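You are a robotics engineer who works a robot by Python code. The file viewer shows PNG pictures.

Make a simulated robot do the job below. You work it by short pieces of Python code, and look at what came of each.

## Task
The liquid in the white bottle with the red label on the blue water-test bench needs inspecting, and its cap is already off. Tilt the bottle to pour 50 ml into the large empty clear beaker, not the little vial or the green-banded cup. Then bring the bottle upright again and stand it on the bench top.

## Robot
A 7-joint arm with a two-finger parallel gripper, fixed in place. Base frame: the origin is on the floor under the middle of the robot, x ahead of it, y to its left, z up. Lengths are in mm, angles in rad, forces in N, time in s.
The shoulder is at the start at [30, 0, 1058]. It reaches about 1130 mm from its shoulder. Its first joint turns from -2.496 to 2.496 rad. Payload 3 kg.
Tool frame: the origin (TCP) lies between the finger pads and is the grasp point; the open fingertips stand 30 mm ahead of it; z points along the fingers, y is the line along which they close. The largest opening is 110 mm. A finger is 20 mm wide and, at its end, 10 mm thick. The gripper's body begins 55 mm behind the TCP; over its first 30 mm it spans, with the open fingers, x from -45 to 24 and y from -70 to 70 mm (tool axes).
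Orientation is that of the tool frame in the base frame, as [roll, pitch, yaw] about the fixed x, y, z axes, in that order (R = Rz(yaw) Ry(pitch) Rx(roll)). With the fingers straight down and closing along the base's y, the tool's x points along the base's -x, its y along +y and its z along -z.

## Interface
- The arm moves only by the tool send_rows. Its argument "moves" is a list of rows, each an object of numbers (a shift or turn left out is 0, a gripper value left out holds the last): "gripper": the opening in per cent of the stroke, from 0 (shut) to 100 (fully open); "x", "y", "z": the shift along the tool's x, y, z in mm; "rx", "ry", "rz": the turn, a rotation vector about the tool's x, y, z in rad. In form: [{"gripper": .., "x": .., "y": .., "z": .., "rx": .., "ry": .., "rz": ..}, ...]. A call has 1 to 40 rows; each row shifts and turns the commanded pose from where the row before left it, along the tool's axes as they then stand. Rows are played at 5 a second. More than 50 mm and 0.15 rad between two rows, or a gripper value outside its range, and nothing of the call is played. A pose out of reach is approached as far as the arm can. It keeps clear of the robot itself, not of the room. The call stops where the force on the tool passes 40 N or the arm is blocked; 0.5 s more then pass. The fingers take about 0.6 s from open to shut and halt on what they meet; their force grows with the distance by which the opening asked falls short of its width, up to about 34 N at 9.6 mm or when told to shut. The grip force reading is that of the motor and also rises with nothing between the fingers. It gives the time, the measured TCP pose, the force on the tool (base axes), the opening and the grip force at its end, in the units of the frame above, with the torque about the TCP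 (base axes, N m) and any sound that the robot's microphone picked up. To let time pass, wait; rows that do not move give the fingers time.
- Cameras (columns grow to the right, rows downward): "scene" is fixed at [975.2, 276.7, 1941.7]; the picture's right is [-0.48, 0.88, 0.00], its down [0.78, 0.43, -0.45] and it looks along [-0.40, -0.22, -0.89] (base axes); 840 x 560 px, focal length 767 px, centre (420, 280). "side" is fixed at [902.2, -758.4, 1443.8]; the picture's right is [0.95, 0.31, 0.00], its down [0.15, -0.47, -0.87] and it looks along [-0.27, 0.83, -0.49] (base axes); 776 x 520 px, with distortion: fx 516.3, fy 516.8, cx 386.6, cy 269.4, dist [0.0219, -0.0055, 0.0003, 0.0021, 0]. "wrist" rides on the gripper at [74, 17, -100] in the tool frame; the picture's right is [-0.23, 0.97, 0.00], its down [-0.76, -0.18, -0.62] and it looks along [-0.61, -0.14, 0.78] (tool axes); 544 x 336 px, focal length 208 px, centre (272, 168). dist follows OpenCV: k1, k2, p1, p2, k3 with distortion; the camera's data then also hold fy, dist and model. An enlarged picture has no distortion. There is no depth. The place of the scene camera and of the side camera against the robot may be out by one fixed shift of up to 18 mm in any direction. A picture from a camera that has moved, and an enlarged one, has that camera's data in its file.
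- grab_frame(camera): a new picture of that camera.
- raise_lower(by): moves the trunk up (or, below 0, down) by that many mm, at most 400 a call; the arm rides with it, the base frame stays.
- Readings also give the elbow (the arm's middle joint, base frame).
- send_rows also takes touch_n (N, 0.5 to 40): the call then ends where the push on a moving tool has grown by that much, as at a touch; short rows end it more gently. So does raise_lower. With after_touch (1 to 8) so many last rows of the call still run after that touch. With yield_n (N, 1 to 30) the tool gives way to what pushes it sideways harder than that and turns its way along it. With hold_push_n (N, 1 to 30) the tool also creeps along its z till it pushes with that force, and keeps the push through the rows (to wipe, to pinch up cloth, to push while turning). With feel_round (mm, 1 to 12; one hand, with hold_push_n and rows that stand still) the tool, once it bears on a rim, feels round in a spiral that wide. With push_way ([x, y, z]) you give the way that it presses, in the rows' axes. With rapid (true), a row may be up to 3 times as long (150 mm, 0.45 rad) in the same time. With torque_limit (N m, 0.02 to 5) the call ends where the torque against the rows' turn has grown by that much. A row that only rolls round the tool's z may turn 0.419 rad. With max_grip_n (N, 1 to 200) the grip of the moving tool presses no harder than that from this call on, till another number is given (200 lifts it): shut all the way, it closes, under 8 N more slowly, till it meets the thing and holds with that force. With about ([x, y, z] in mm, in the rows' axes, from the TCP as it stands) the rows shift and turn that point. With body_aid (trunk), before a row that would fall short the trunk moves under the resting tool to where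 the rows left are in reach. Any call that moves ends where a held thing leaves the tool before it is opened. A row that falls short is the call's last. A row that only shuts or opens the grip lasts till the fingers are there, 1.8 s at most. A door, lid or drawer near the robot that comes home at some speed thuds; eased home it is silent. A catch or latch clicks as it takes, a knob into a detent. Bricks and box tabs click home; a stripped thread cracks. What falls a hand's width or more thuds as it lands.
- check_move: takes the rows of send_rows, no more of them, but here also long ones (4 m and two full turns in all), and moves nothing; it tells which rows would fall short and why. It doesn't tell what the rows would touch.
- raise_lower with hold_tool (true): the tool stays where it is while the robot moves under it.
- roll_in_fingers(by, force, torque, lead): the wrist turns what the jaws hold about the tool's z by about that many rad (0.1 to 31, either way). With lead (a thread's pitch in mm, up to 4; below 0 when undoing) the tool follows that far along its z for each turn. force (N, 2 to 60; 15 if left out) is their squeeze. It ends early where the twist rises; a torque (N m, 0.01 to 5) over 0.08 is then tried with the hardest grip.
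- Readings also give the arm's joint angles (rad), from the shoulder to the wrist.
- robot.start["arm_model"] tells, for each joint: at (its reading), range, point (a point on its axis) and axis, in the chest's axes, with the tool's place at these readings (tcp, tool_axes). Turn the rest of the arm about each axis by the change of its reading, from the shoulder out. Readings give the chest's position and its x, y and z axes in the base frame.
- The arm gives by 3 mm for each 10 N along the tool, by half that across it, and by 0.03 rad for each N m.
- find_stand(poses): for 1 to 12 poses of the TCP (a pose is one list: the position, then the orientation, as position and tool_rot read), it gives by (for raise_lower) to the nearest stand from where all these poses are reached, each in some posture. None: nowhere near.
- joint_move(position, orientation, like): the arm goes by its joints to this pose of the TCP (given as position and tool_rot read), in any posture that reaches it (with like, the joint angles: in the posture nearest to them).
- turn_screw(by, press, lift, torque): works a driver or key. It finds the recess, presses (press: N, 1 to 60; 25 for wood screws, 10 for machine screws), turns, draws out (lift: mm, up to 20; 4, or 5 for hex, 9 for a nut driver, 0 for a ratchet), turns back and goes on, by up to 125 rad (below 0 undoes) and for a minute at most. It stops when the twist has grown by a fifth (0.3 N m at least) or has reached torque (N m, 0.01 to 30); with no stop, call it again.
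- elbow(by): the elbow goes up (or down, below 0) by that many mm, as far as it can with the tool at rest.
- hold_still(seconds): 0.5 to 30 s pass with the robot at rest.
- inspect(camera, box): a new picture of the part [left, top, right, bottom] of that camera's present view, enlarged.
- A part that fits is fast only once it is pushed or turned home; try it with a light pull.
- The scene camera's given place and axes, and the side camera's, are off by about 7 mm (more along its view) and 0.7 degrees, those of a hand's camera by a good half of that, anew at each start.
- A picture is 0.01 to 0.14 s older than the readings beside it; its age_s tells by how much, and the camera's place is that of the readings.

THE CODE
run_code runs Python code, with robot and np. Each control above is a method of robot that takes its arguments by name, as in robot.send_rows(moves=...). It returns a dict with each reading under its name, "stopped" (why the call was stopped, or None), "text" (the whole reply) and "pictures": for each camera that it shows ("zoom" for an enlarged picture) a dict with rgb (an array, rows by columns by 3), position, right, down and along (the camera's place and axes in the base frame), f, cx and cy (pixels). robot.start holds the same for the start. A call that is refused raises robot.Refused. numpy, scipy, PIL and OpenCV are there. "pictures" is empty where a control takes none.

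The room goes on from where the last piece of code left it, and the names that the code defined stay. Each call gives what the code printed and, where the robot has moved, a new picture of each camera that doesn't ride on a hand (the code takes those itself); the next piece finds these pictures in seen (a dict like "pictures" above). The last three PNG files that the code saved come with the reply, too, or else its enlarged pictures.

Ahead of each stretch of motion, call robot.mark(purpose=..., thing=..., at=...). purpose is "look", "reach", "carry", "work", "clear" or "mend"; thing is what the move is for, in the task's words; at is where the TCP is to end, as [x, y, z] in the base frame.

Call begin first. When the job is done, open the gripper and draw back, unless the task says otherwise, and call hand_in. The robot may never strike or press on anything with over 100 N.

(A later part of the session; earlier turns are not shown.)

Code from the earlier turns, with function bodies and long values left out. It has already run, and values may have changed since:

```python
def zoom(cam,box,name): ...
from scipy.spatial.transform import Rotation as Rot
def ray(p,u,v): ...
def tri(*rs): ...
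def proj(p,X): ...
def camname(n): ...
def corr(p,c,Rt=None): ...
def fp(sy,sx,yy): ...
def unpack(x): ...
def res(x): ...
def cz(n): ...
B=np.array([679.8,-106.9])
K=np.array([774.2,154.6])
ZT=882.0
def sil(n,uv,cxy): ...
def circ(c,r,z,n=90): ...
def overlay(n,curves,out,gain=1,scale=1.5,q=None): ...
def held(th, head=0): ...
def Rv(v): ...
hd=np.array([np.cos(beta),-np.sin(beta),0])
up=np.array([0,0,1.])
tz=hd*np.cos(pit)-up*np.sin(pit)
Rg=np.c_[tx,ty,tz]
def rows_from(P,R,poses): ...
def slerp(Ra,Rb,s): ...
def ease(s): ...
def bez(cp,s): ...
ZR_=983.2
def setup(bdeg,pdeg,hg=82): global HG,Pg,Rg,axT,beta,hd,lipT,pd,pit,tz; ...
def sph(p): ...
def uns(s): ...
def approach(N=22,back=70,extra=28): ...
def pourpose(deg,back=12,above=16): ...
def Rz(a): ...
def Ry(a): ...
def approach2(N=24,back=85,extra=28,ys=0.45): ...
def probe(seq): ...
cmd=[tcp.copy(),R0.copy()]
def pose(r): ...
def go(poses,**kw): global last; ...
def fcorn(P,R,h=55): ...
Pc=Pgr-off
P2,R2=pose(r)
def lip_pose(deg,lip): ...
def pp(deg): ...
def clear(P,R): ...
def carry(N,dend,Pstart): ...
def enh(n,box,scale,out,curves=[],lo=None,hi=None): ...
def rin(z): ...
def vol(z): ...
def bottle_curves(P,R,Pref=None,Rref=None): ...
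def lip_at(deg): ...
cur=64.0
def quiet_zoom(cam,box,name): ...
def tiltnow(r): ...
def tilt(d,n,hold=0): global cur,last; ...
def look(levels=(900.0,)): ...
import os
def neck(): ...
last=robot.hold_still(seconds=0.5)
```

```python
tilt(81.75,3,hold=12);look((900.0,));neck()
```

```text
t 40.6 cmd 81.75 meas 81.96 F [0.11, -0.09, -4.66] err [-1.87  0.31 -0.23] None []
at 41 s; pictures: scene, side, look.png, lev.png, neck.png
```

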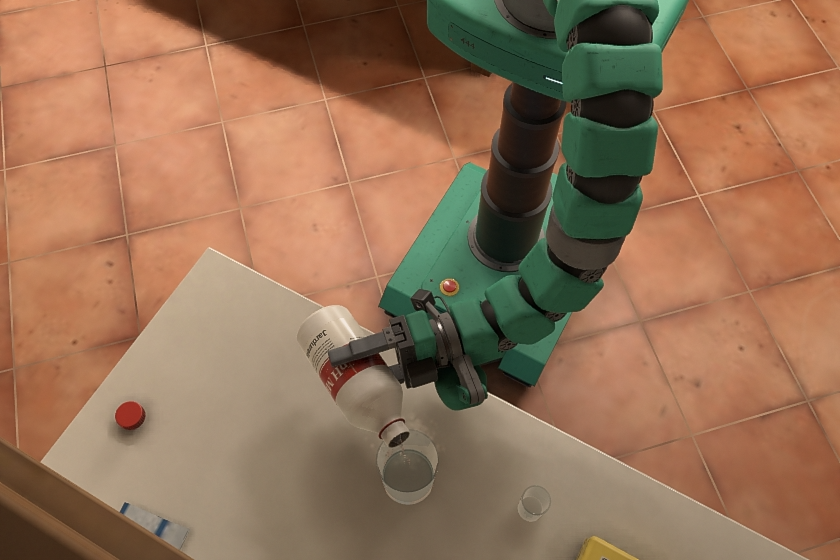

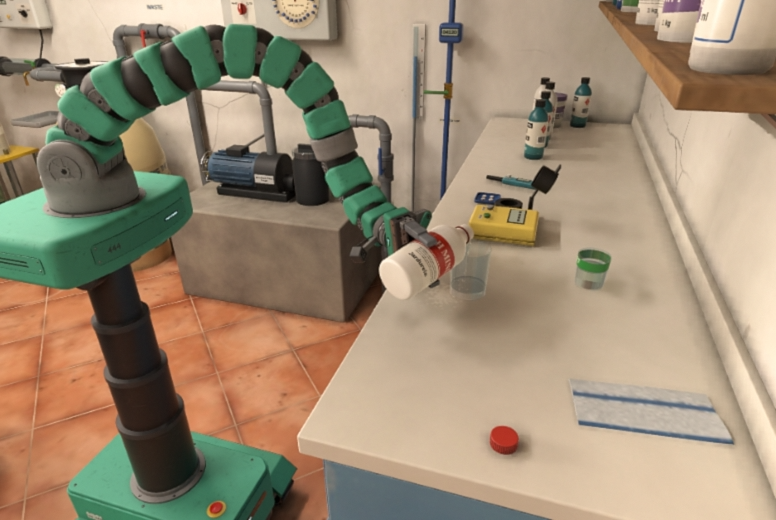

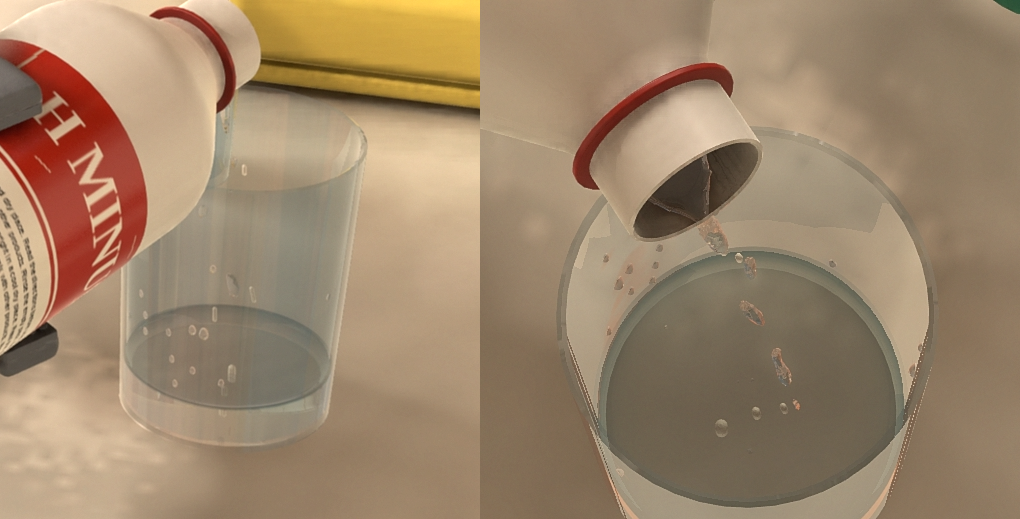

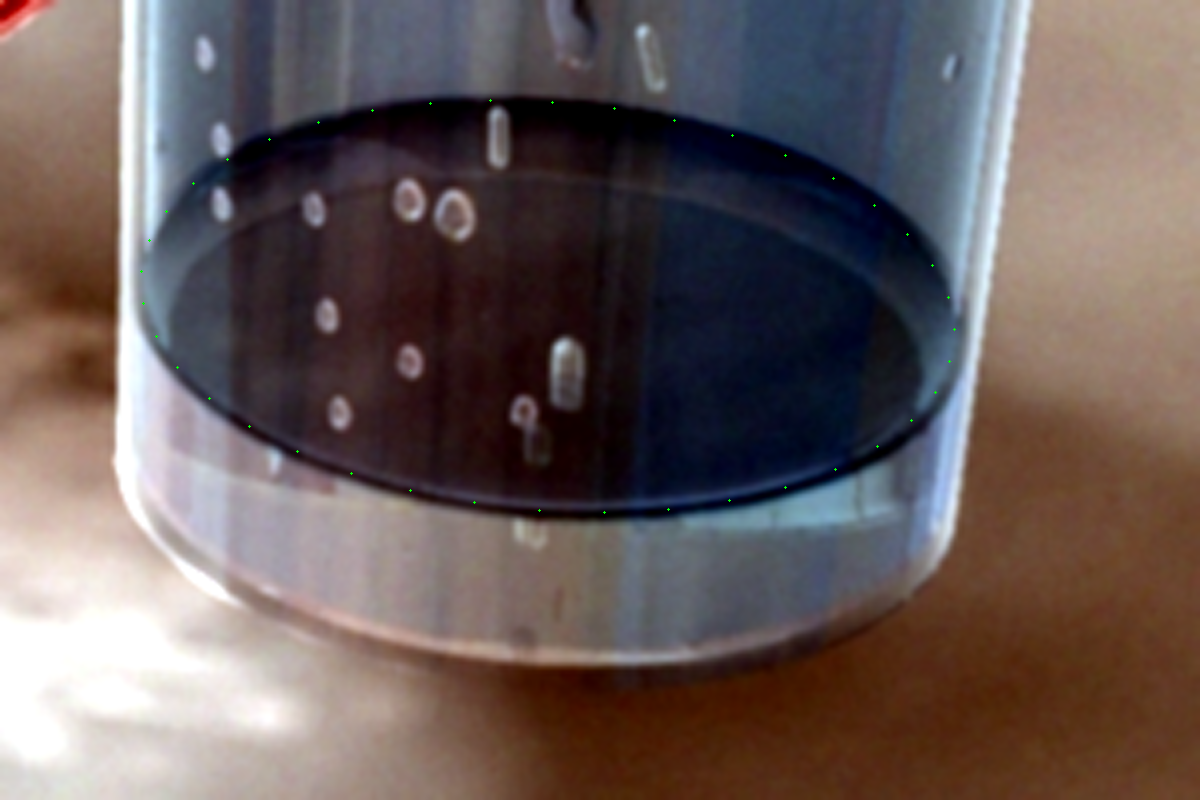

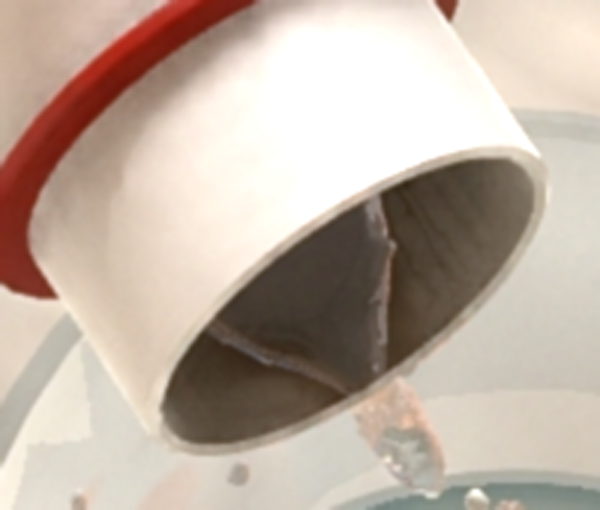

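```python
dense=[pp(d) for d in np.linspace(cur,64,60)]+carry(200,64,Pc+up*4)[::-1][1:]+[(Pc+up*4,Rg)]
sl=np.r_[0,np.cumsum([np.hypot(np.linalg.norm(b[0]-a[0]),170*np.linalg.norm(Rot.from_matrix(a[1].T@b[1]).as_rotvec())) for a,b in zip(dense[:-1],dense[1:])])]
N=30;back=[]
for i in range(1,N+1):
    f=np.interp(ease(i/N)*sl[-1],sl,np.arange(len(dense)));j=min(int(f),len(dense)-2);f-=j
    back.append((dense[j][0]*(1-f)+dense[j+1][0]*f,slerp(dense[j][1],dense[j+1][1],f)))
print(np.array([clear(*c_) for c_ in back]).min(0))
robot.mark(purpose='carry',thing='white bottle with the red label, upright again onto the bench top',at=[float(v) for v in P2])
r=go(back)
look((900.0,))
P4,R4=pose(r)
quiet_zoom('scene',[215,235,375,375],'sc_p');quiet_zoom('side',[300,240,450,385],'si_p')
overlay('si_p',bottle_curves(P4,R4),'o2.png')
```

```text
[ 4.    6.04 13.11 24.36]
t: 47.4
position: [675.2, -105.3, 969.0]
tool_rot: [3.137, 1.307, 2.644]
force: [-0.1, 1.0, -4.1]
moment: [0.02, 0.0, -0.01]
grip_width: 76.5
gripper_force: 33.8
joint angles: [0.019, 0.349, -0.208, 0.541, 0.759, -0.412, 0.23]
elbow: [442.2, 74.0, 1261.2]
joints allow a turn about the tool's z of: [3.665, -3.316]
trunk travel left (down, up): [-436.0, 54.0]
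chest position: [-0.0, 0.7, 1139.2]
chest axes: [[1.0, 0.0, -0.0009], [0.0, 1.0, -0.0001], [0.0009, 0.0001, 1.0]]
err [ 0.32  1.15 -0.07] [ 0.11  0.07 -0.26]
at 47 s; pictures: scene, side, look.png, lev.png, o2.png
```

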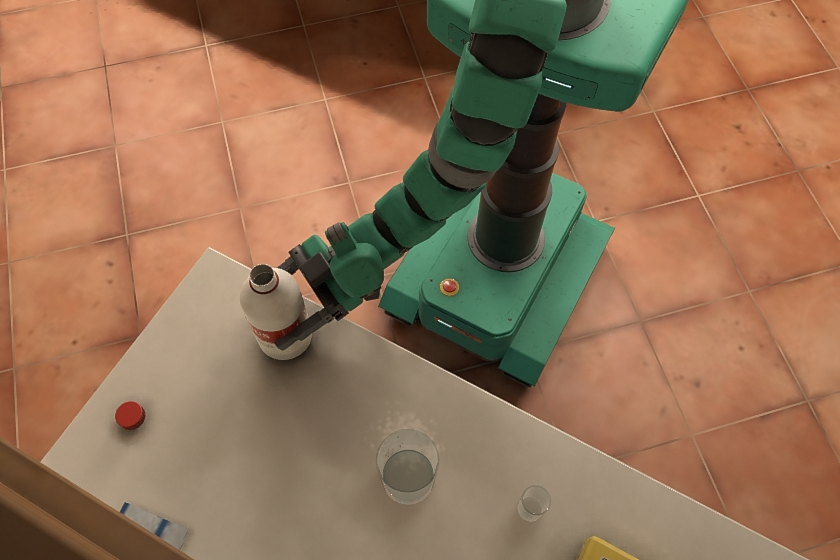

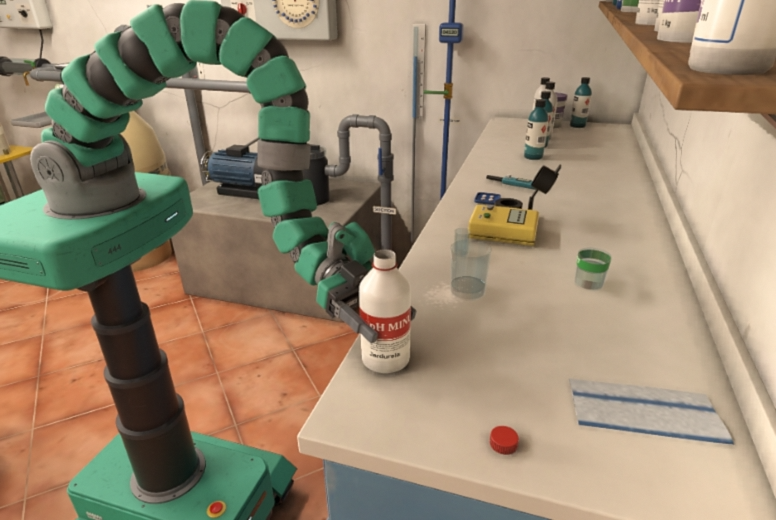

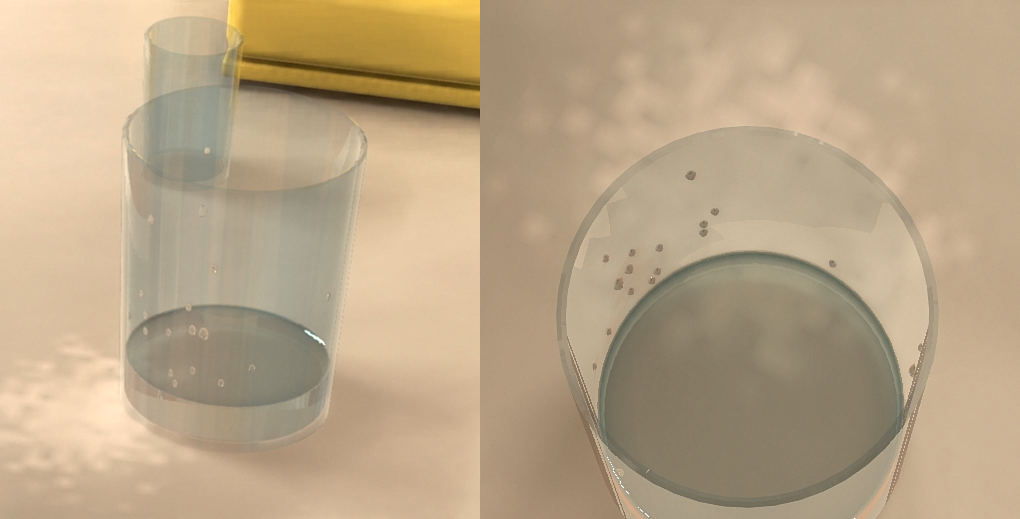

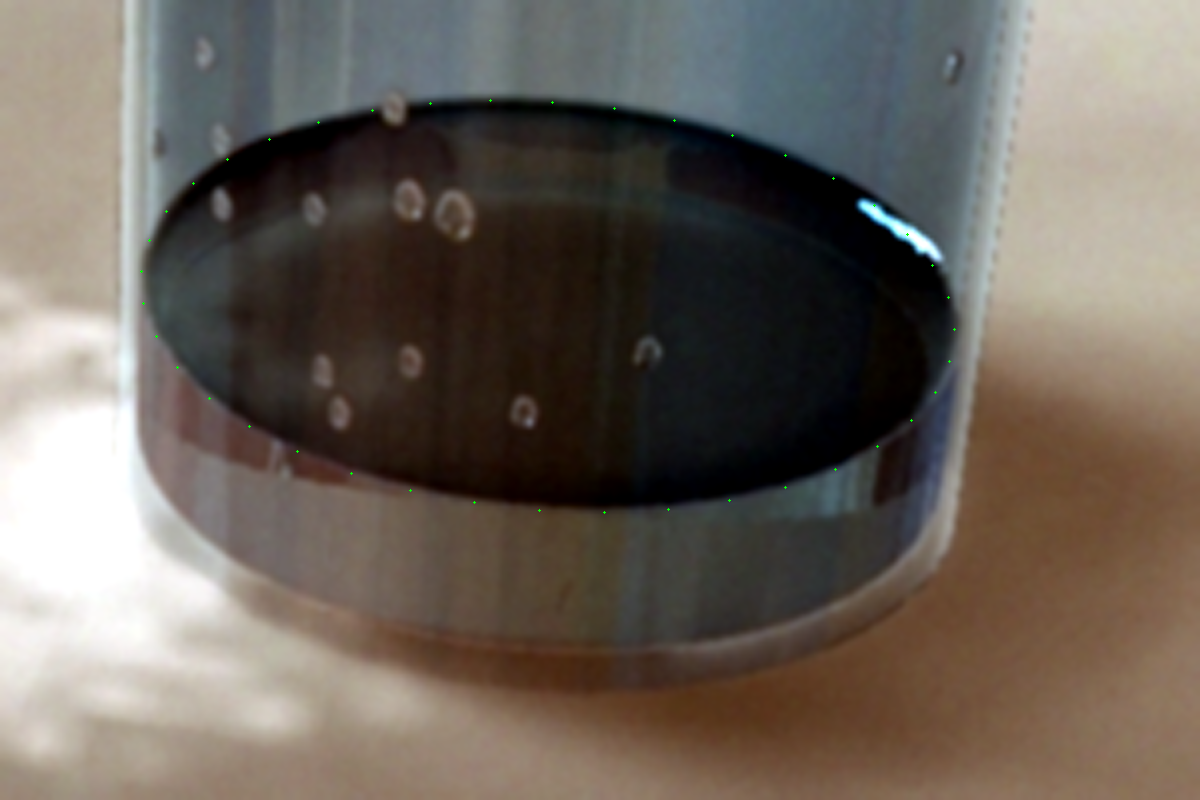

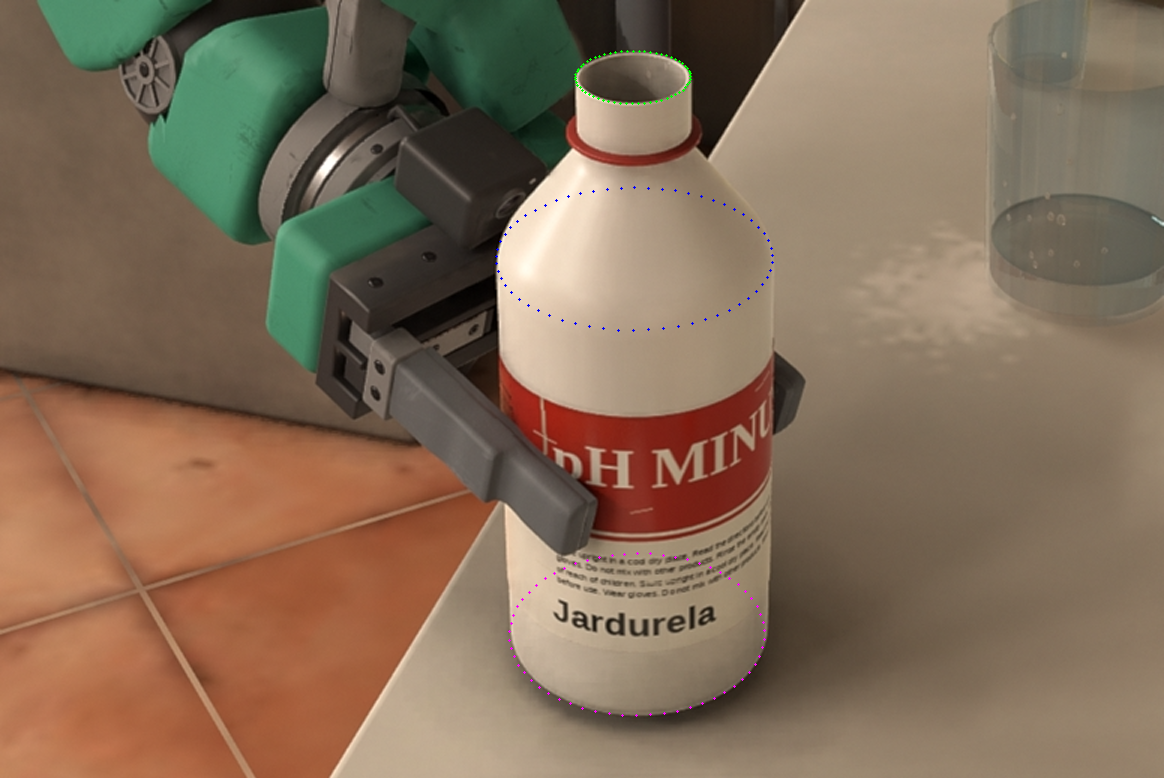

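```python
p0=cmd[0].copy()
r=robot.send_rows(moves=rows_from(cmd[0],cmd[1],[(p0-up*1.0*i,Rg) for i in range(1,8)]),touch_n=3.5)
print(r['text'])
P5,R5=pose(r)
ret=[(P5,Rg,78),(P5,Rg,100)]+[(P5-tz*112*ease(i/8)+up*12*ease(i/8)**2,Rg,100) for i in range(1,9)]
print(robot.check_move(moves=rows_from(P5,Rg,ret))['text'])
ret2=[(P5,Rg,78),(P5,Rg,100)]+[(P5-tz*100*ease(i/8),Rg,100) for i in range(1,9)]
print(robot.check_move(moves=rows_from(P5,Rg,ret2))['text'])
```

```text
t: 49.4
position: [673.1, -104.9, 965.1]
tool_rot: [3.133, 1.308, 2.637]
force: [-0.1, 0.3, -2.8]
moment: [0.02, -0.07, -0.01]
grip_width: 76.5
gripper_force: 34.0
joint angles: [0.019, 0.353, -0.206, 0.541, 0.757, -0.415, 0.234]
elbow: [443.8, 73.3, 1258.0]
joints allow a turn about the tool's z of: [3.491, -3.316]
trunk travel left (down, up): [-434.0, 56.0]
chest position: [-0.1, 0.6, 1139.2]
chest axes: [[1.0, 0.0, -0.0008], [0.0, 1.0, 0.0], [0.0008, 0.0, 1.0]]
stopped in row 7: the force on the tool changed by as much as was asked; the commanded pose now lies on the row's line, as far along as the tool got
every row is in reach
every row is in reach
at 49 s; pictures: scene, side
```

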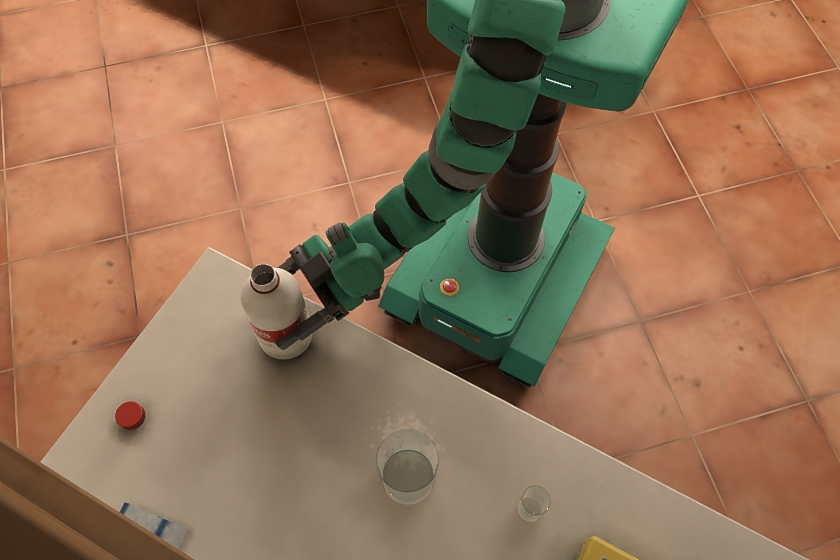

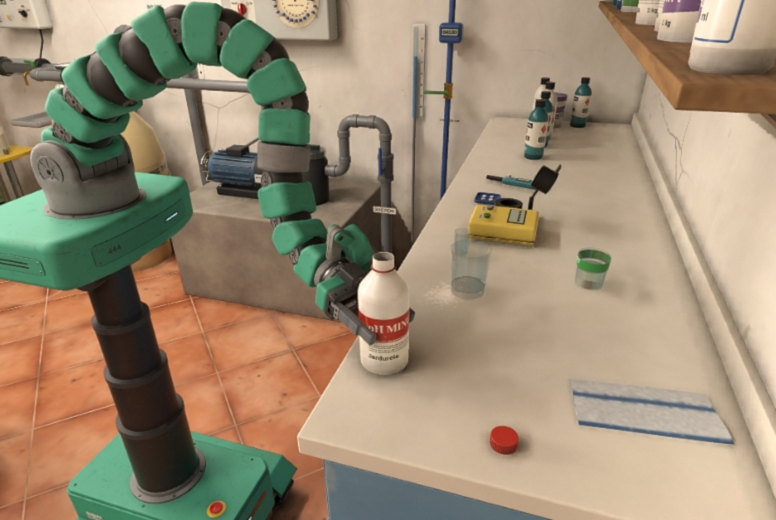

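```python
cmd[0],cmd[1]=P5.copy(),Rg.copy()
ret3=[(P5,Rg,76),(P5,Rg,100)]+[(P5-hd*130*ease(i/8)+up*10*ease(i/8),Rg,100) for i in range(1,9)]
c=robot.check_move(moves=rows_from(P5,Rg,ret3));print(c['text'])
use=ret3 if 'every row' in c['text'] else ret
robot.mark(purpose='clear',thing='white bottle with the red label',at=[float(v) for v in use[-1][0]])
r=go(use)
look((900.0,))
quiet_zoom('scene',[190,230,560,540],'sc_p');quiet_zoom('side',[300,220,540,390],'si_p')
os.remove('look.png')
overlay('si_p',[circ(B,15.9,ZT+198.8,30),circ(K,39.5,ZR_,30)],'o2.png');overlay('sc_p',[],'o1.png',gain=1.2)
```

```text
every row is in reach
t: 52.9
position: [560.1, -46.4, 974.0]
tool_rot: [3.137, 1.31, 2.649]
force: [0.3, 1.1, -0.4]
moment: [-0.01, -0.06, -0.04]
grip_width: 110.1
gripper_force: 0.1
joint angles: [-0.312, 0.356, -0.4, 0.641, 1.148, -0.37, 0.73]
elbow: [333.8, 219.5, 1213.1]
joints allow a turn about the tool's z of: [2.269, -3.665]
trunk travel left (down, up): [-434.0, 56.0]
chest position: [-0.3, 0.7, 1139.2]
chest axes: [[1.0, 0.0, -0.0006], [0.0, 1.0, 0.0], [0.0006, 0.0, 1.0]]
err [ 1.78 -2.53 -1.1 ] [ 0.03 -0.08  0.03]
at 53 s; pictures: scene, side, lev.png, o2.png, o1.png
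```

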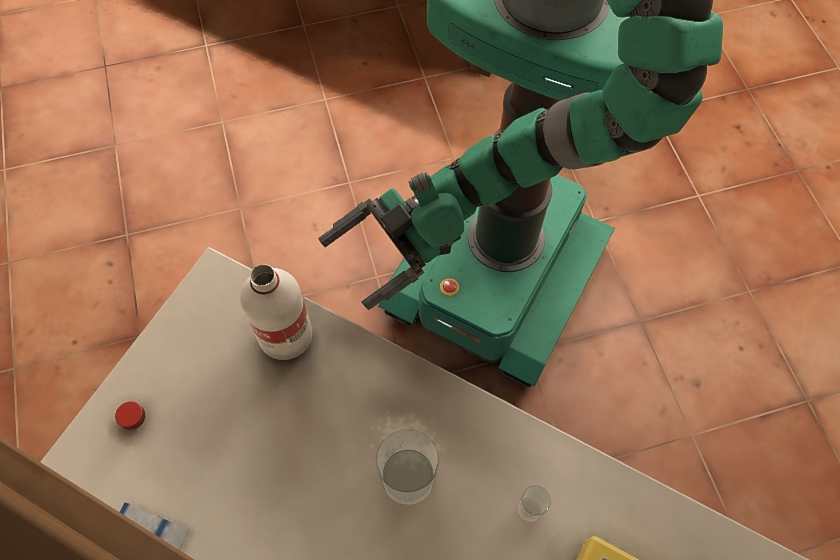

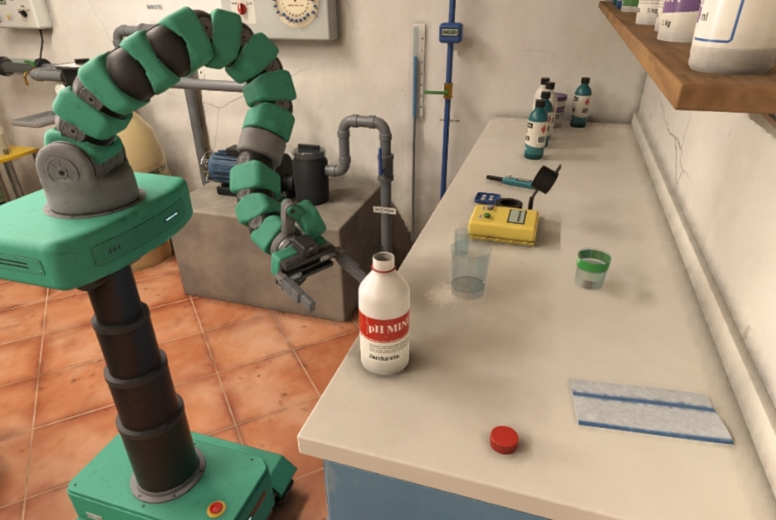

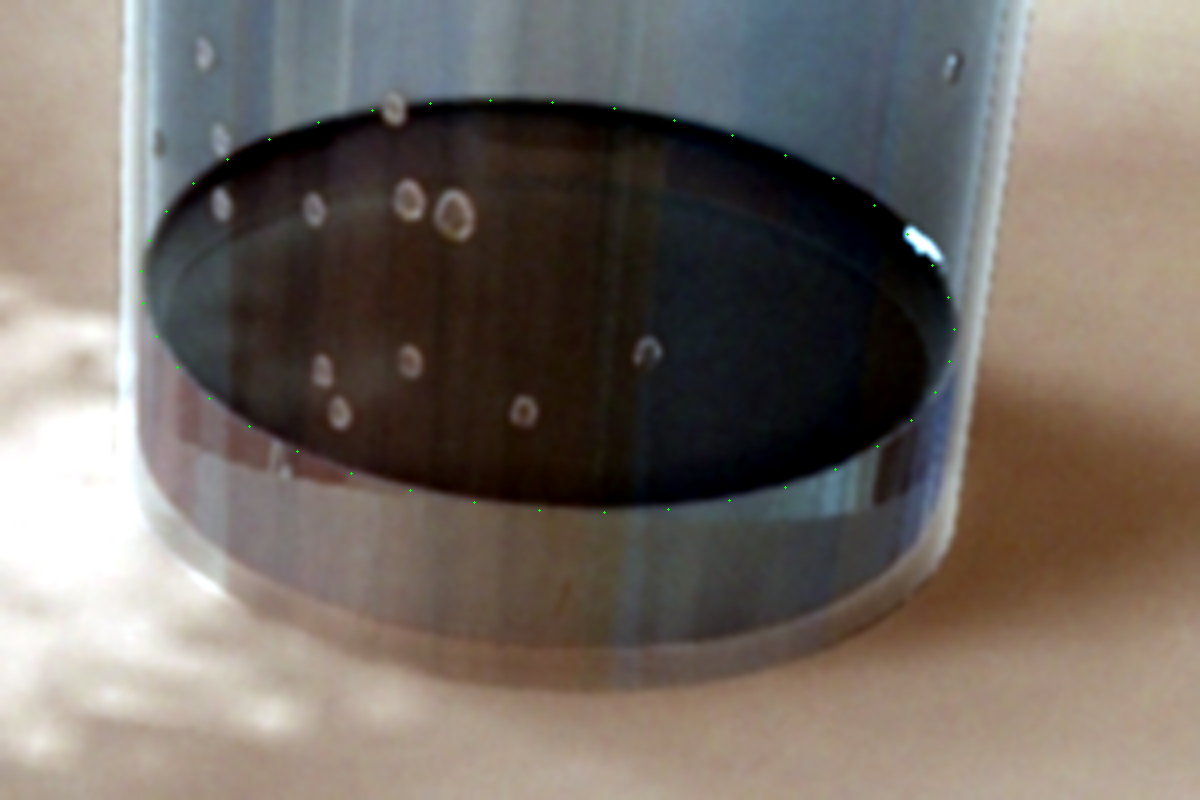

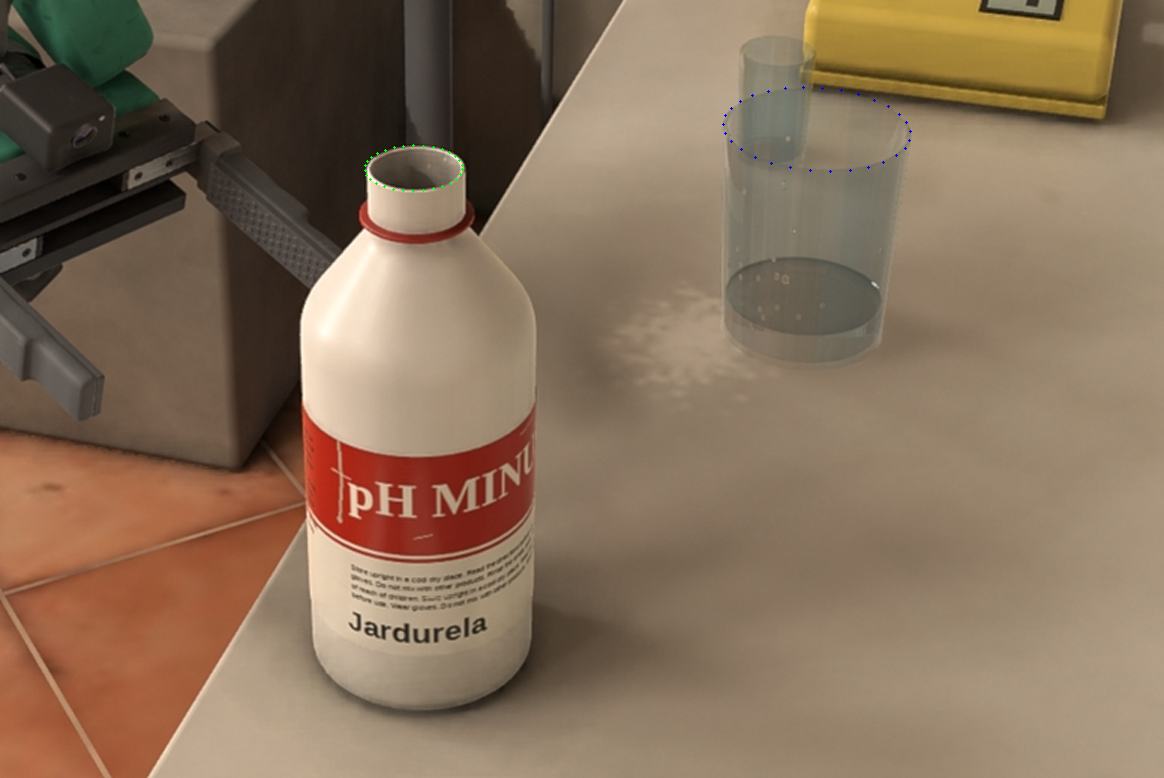

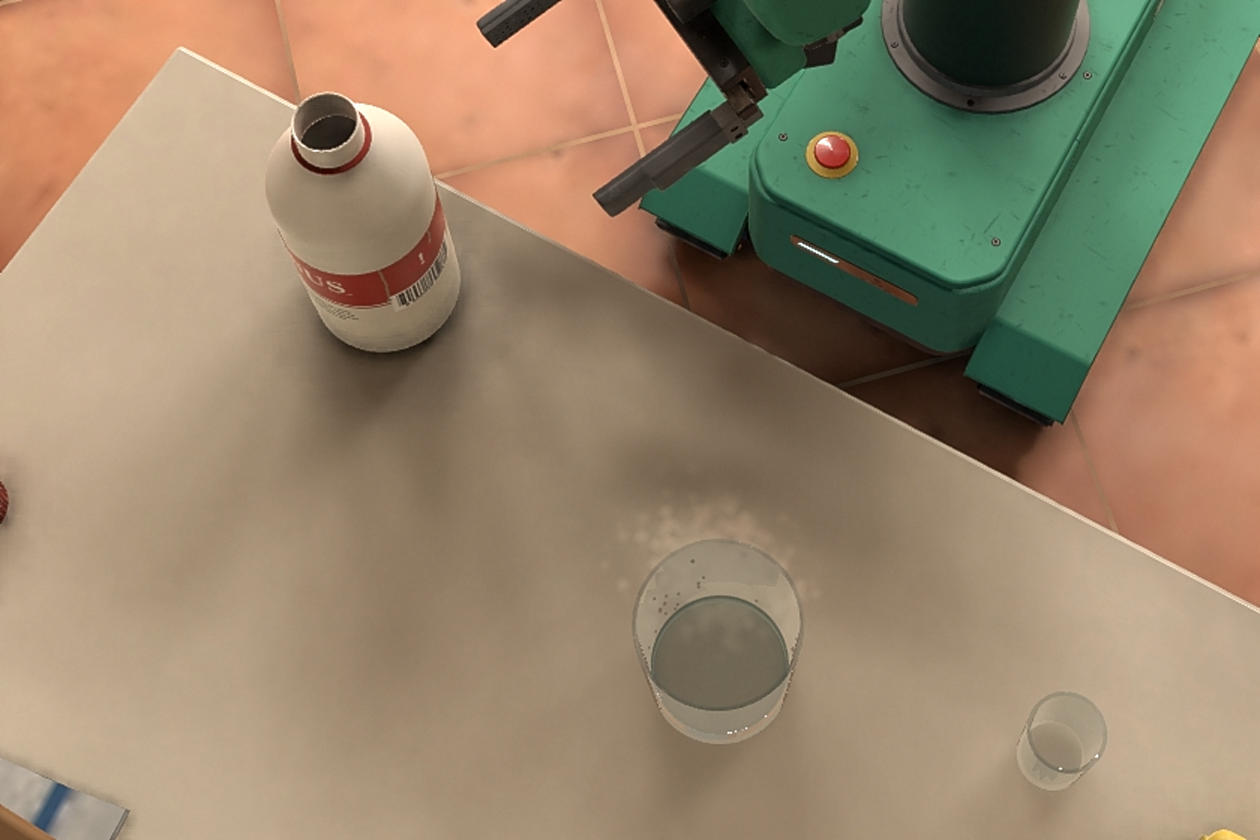

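Request:
hand_in()

```text
Handed in.
```

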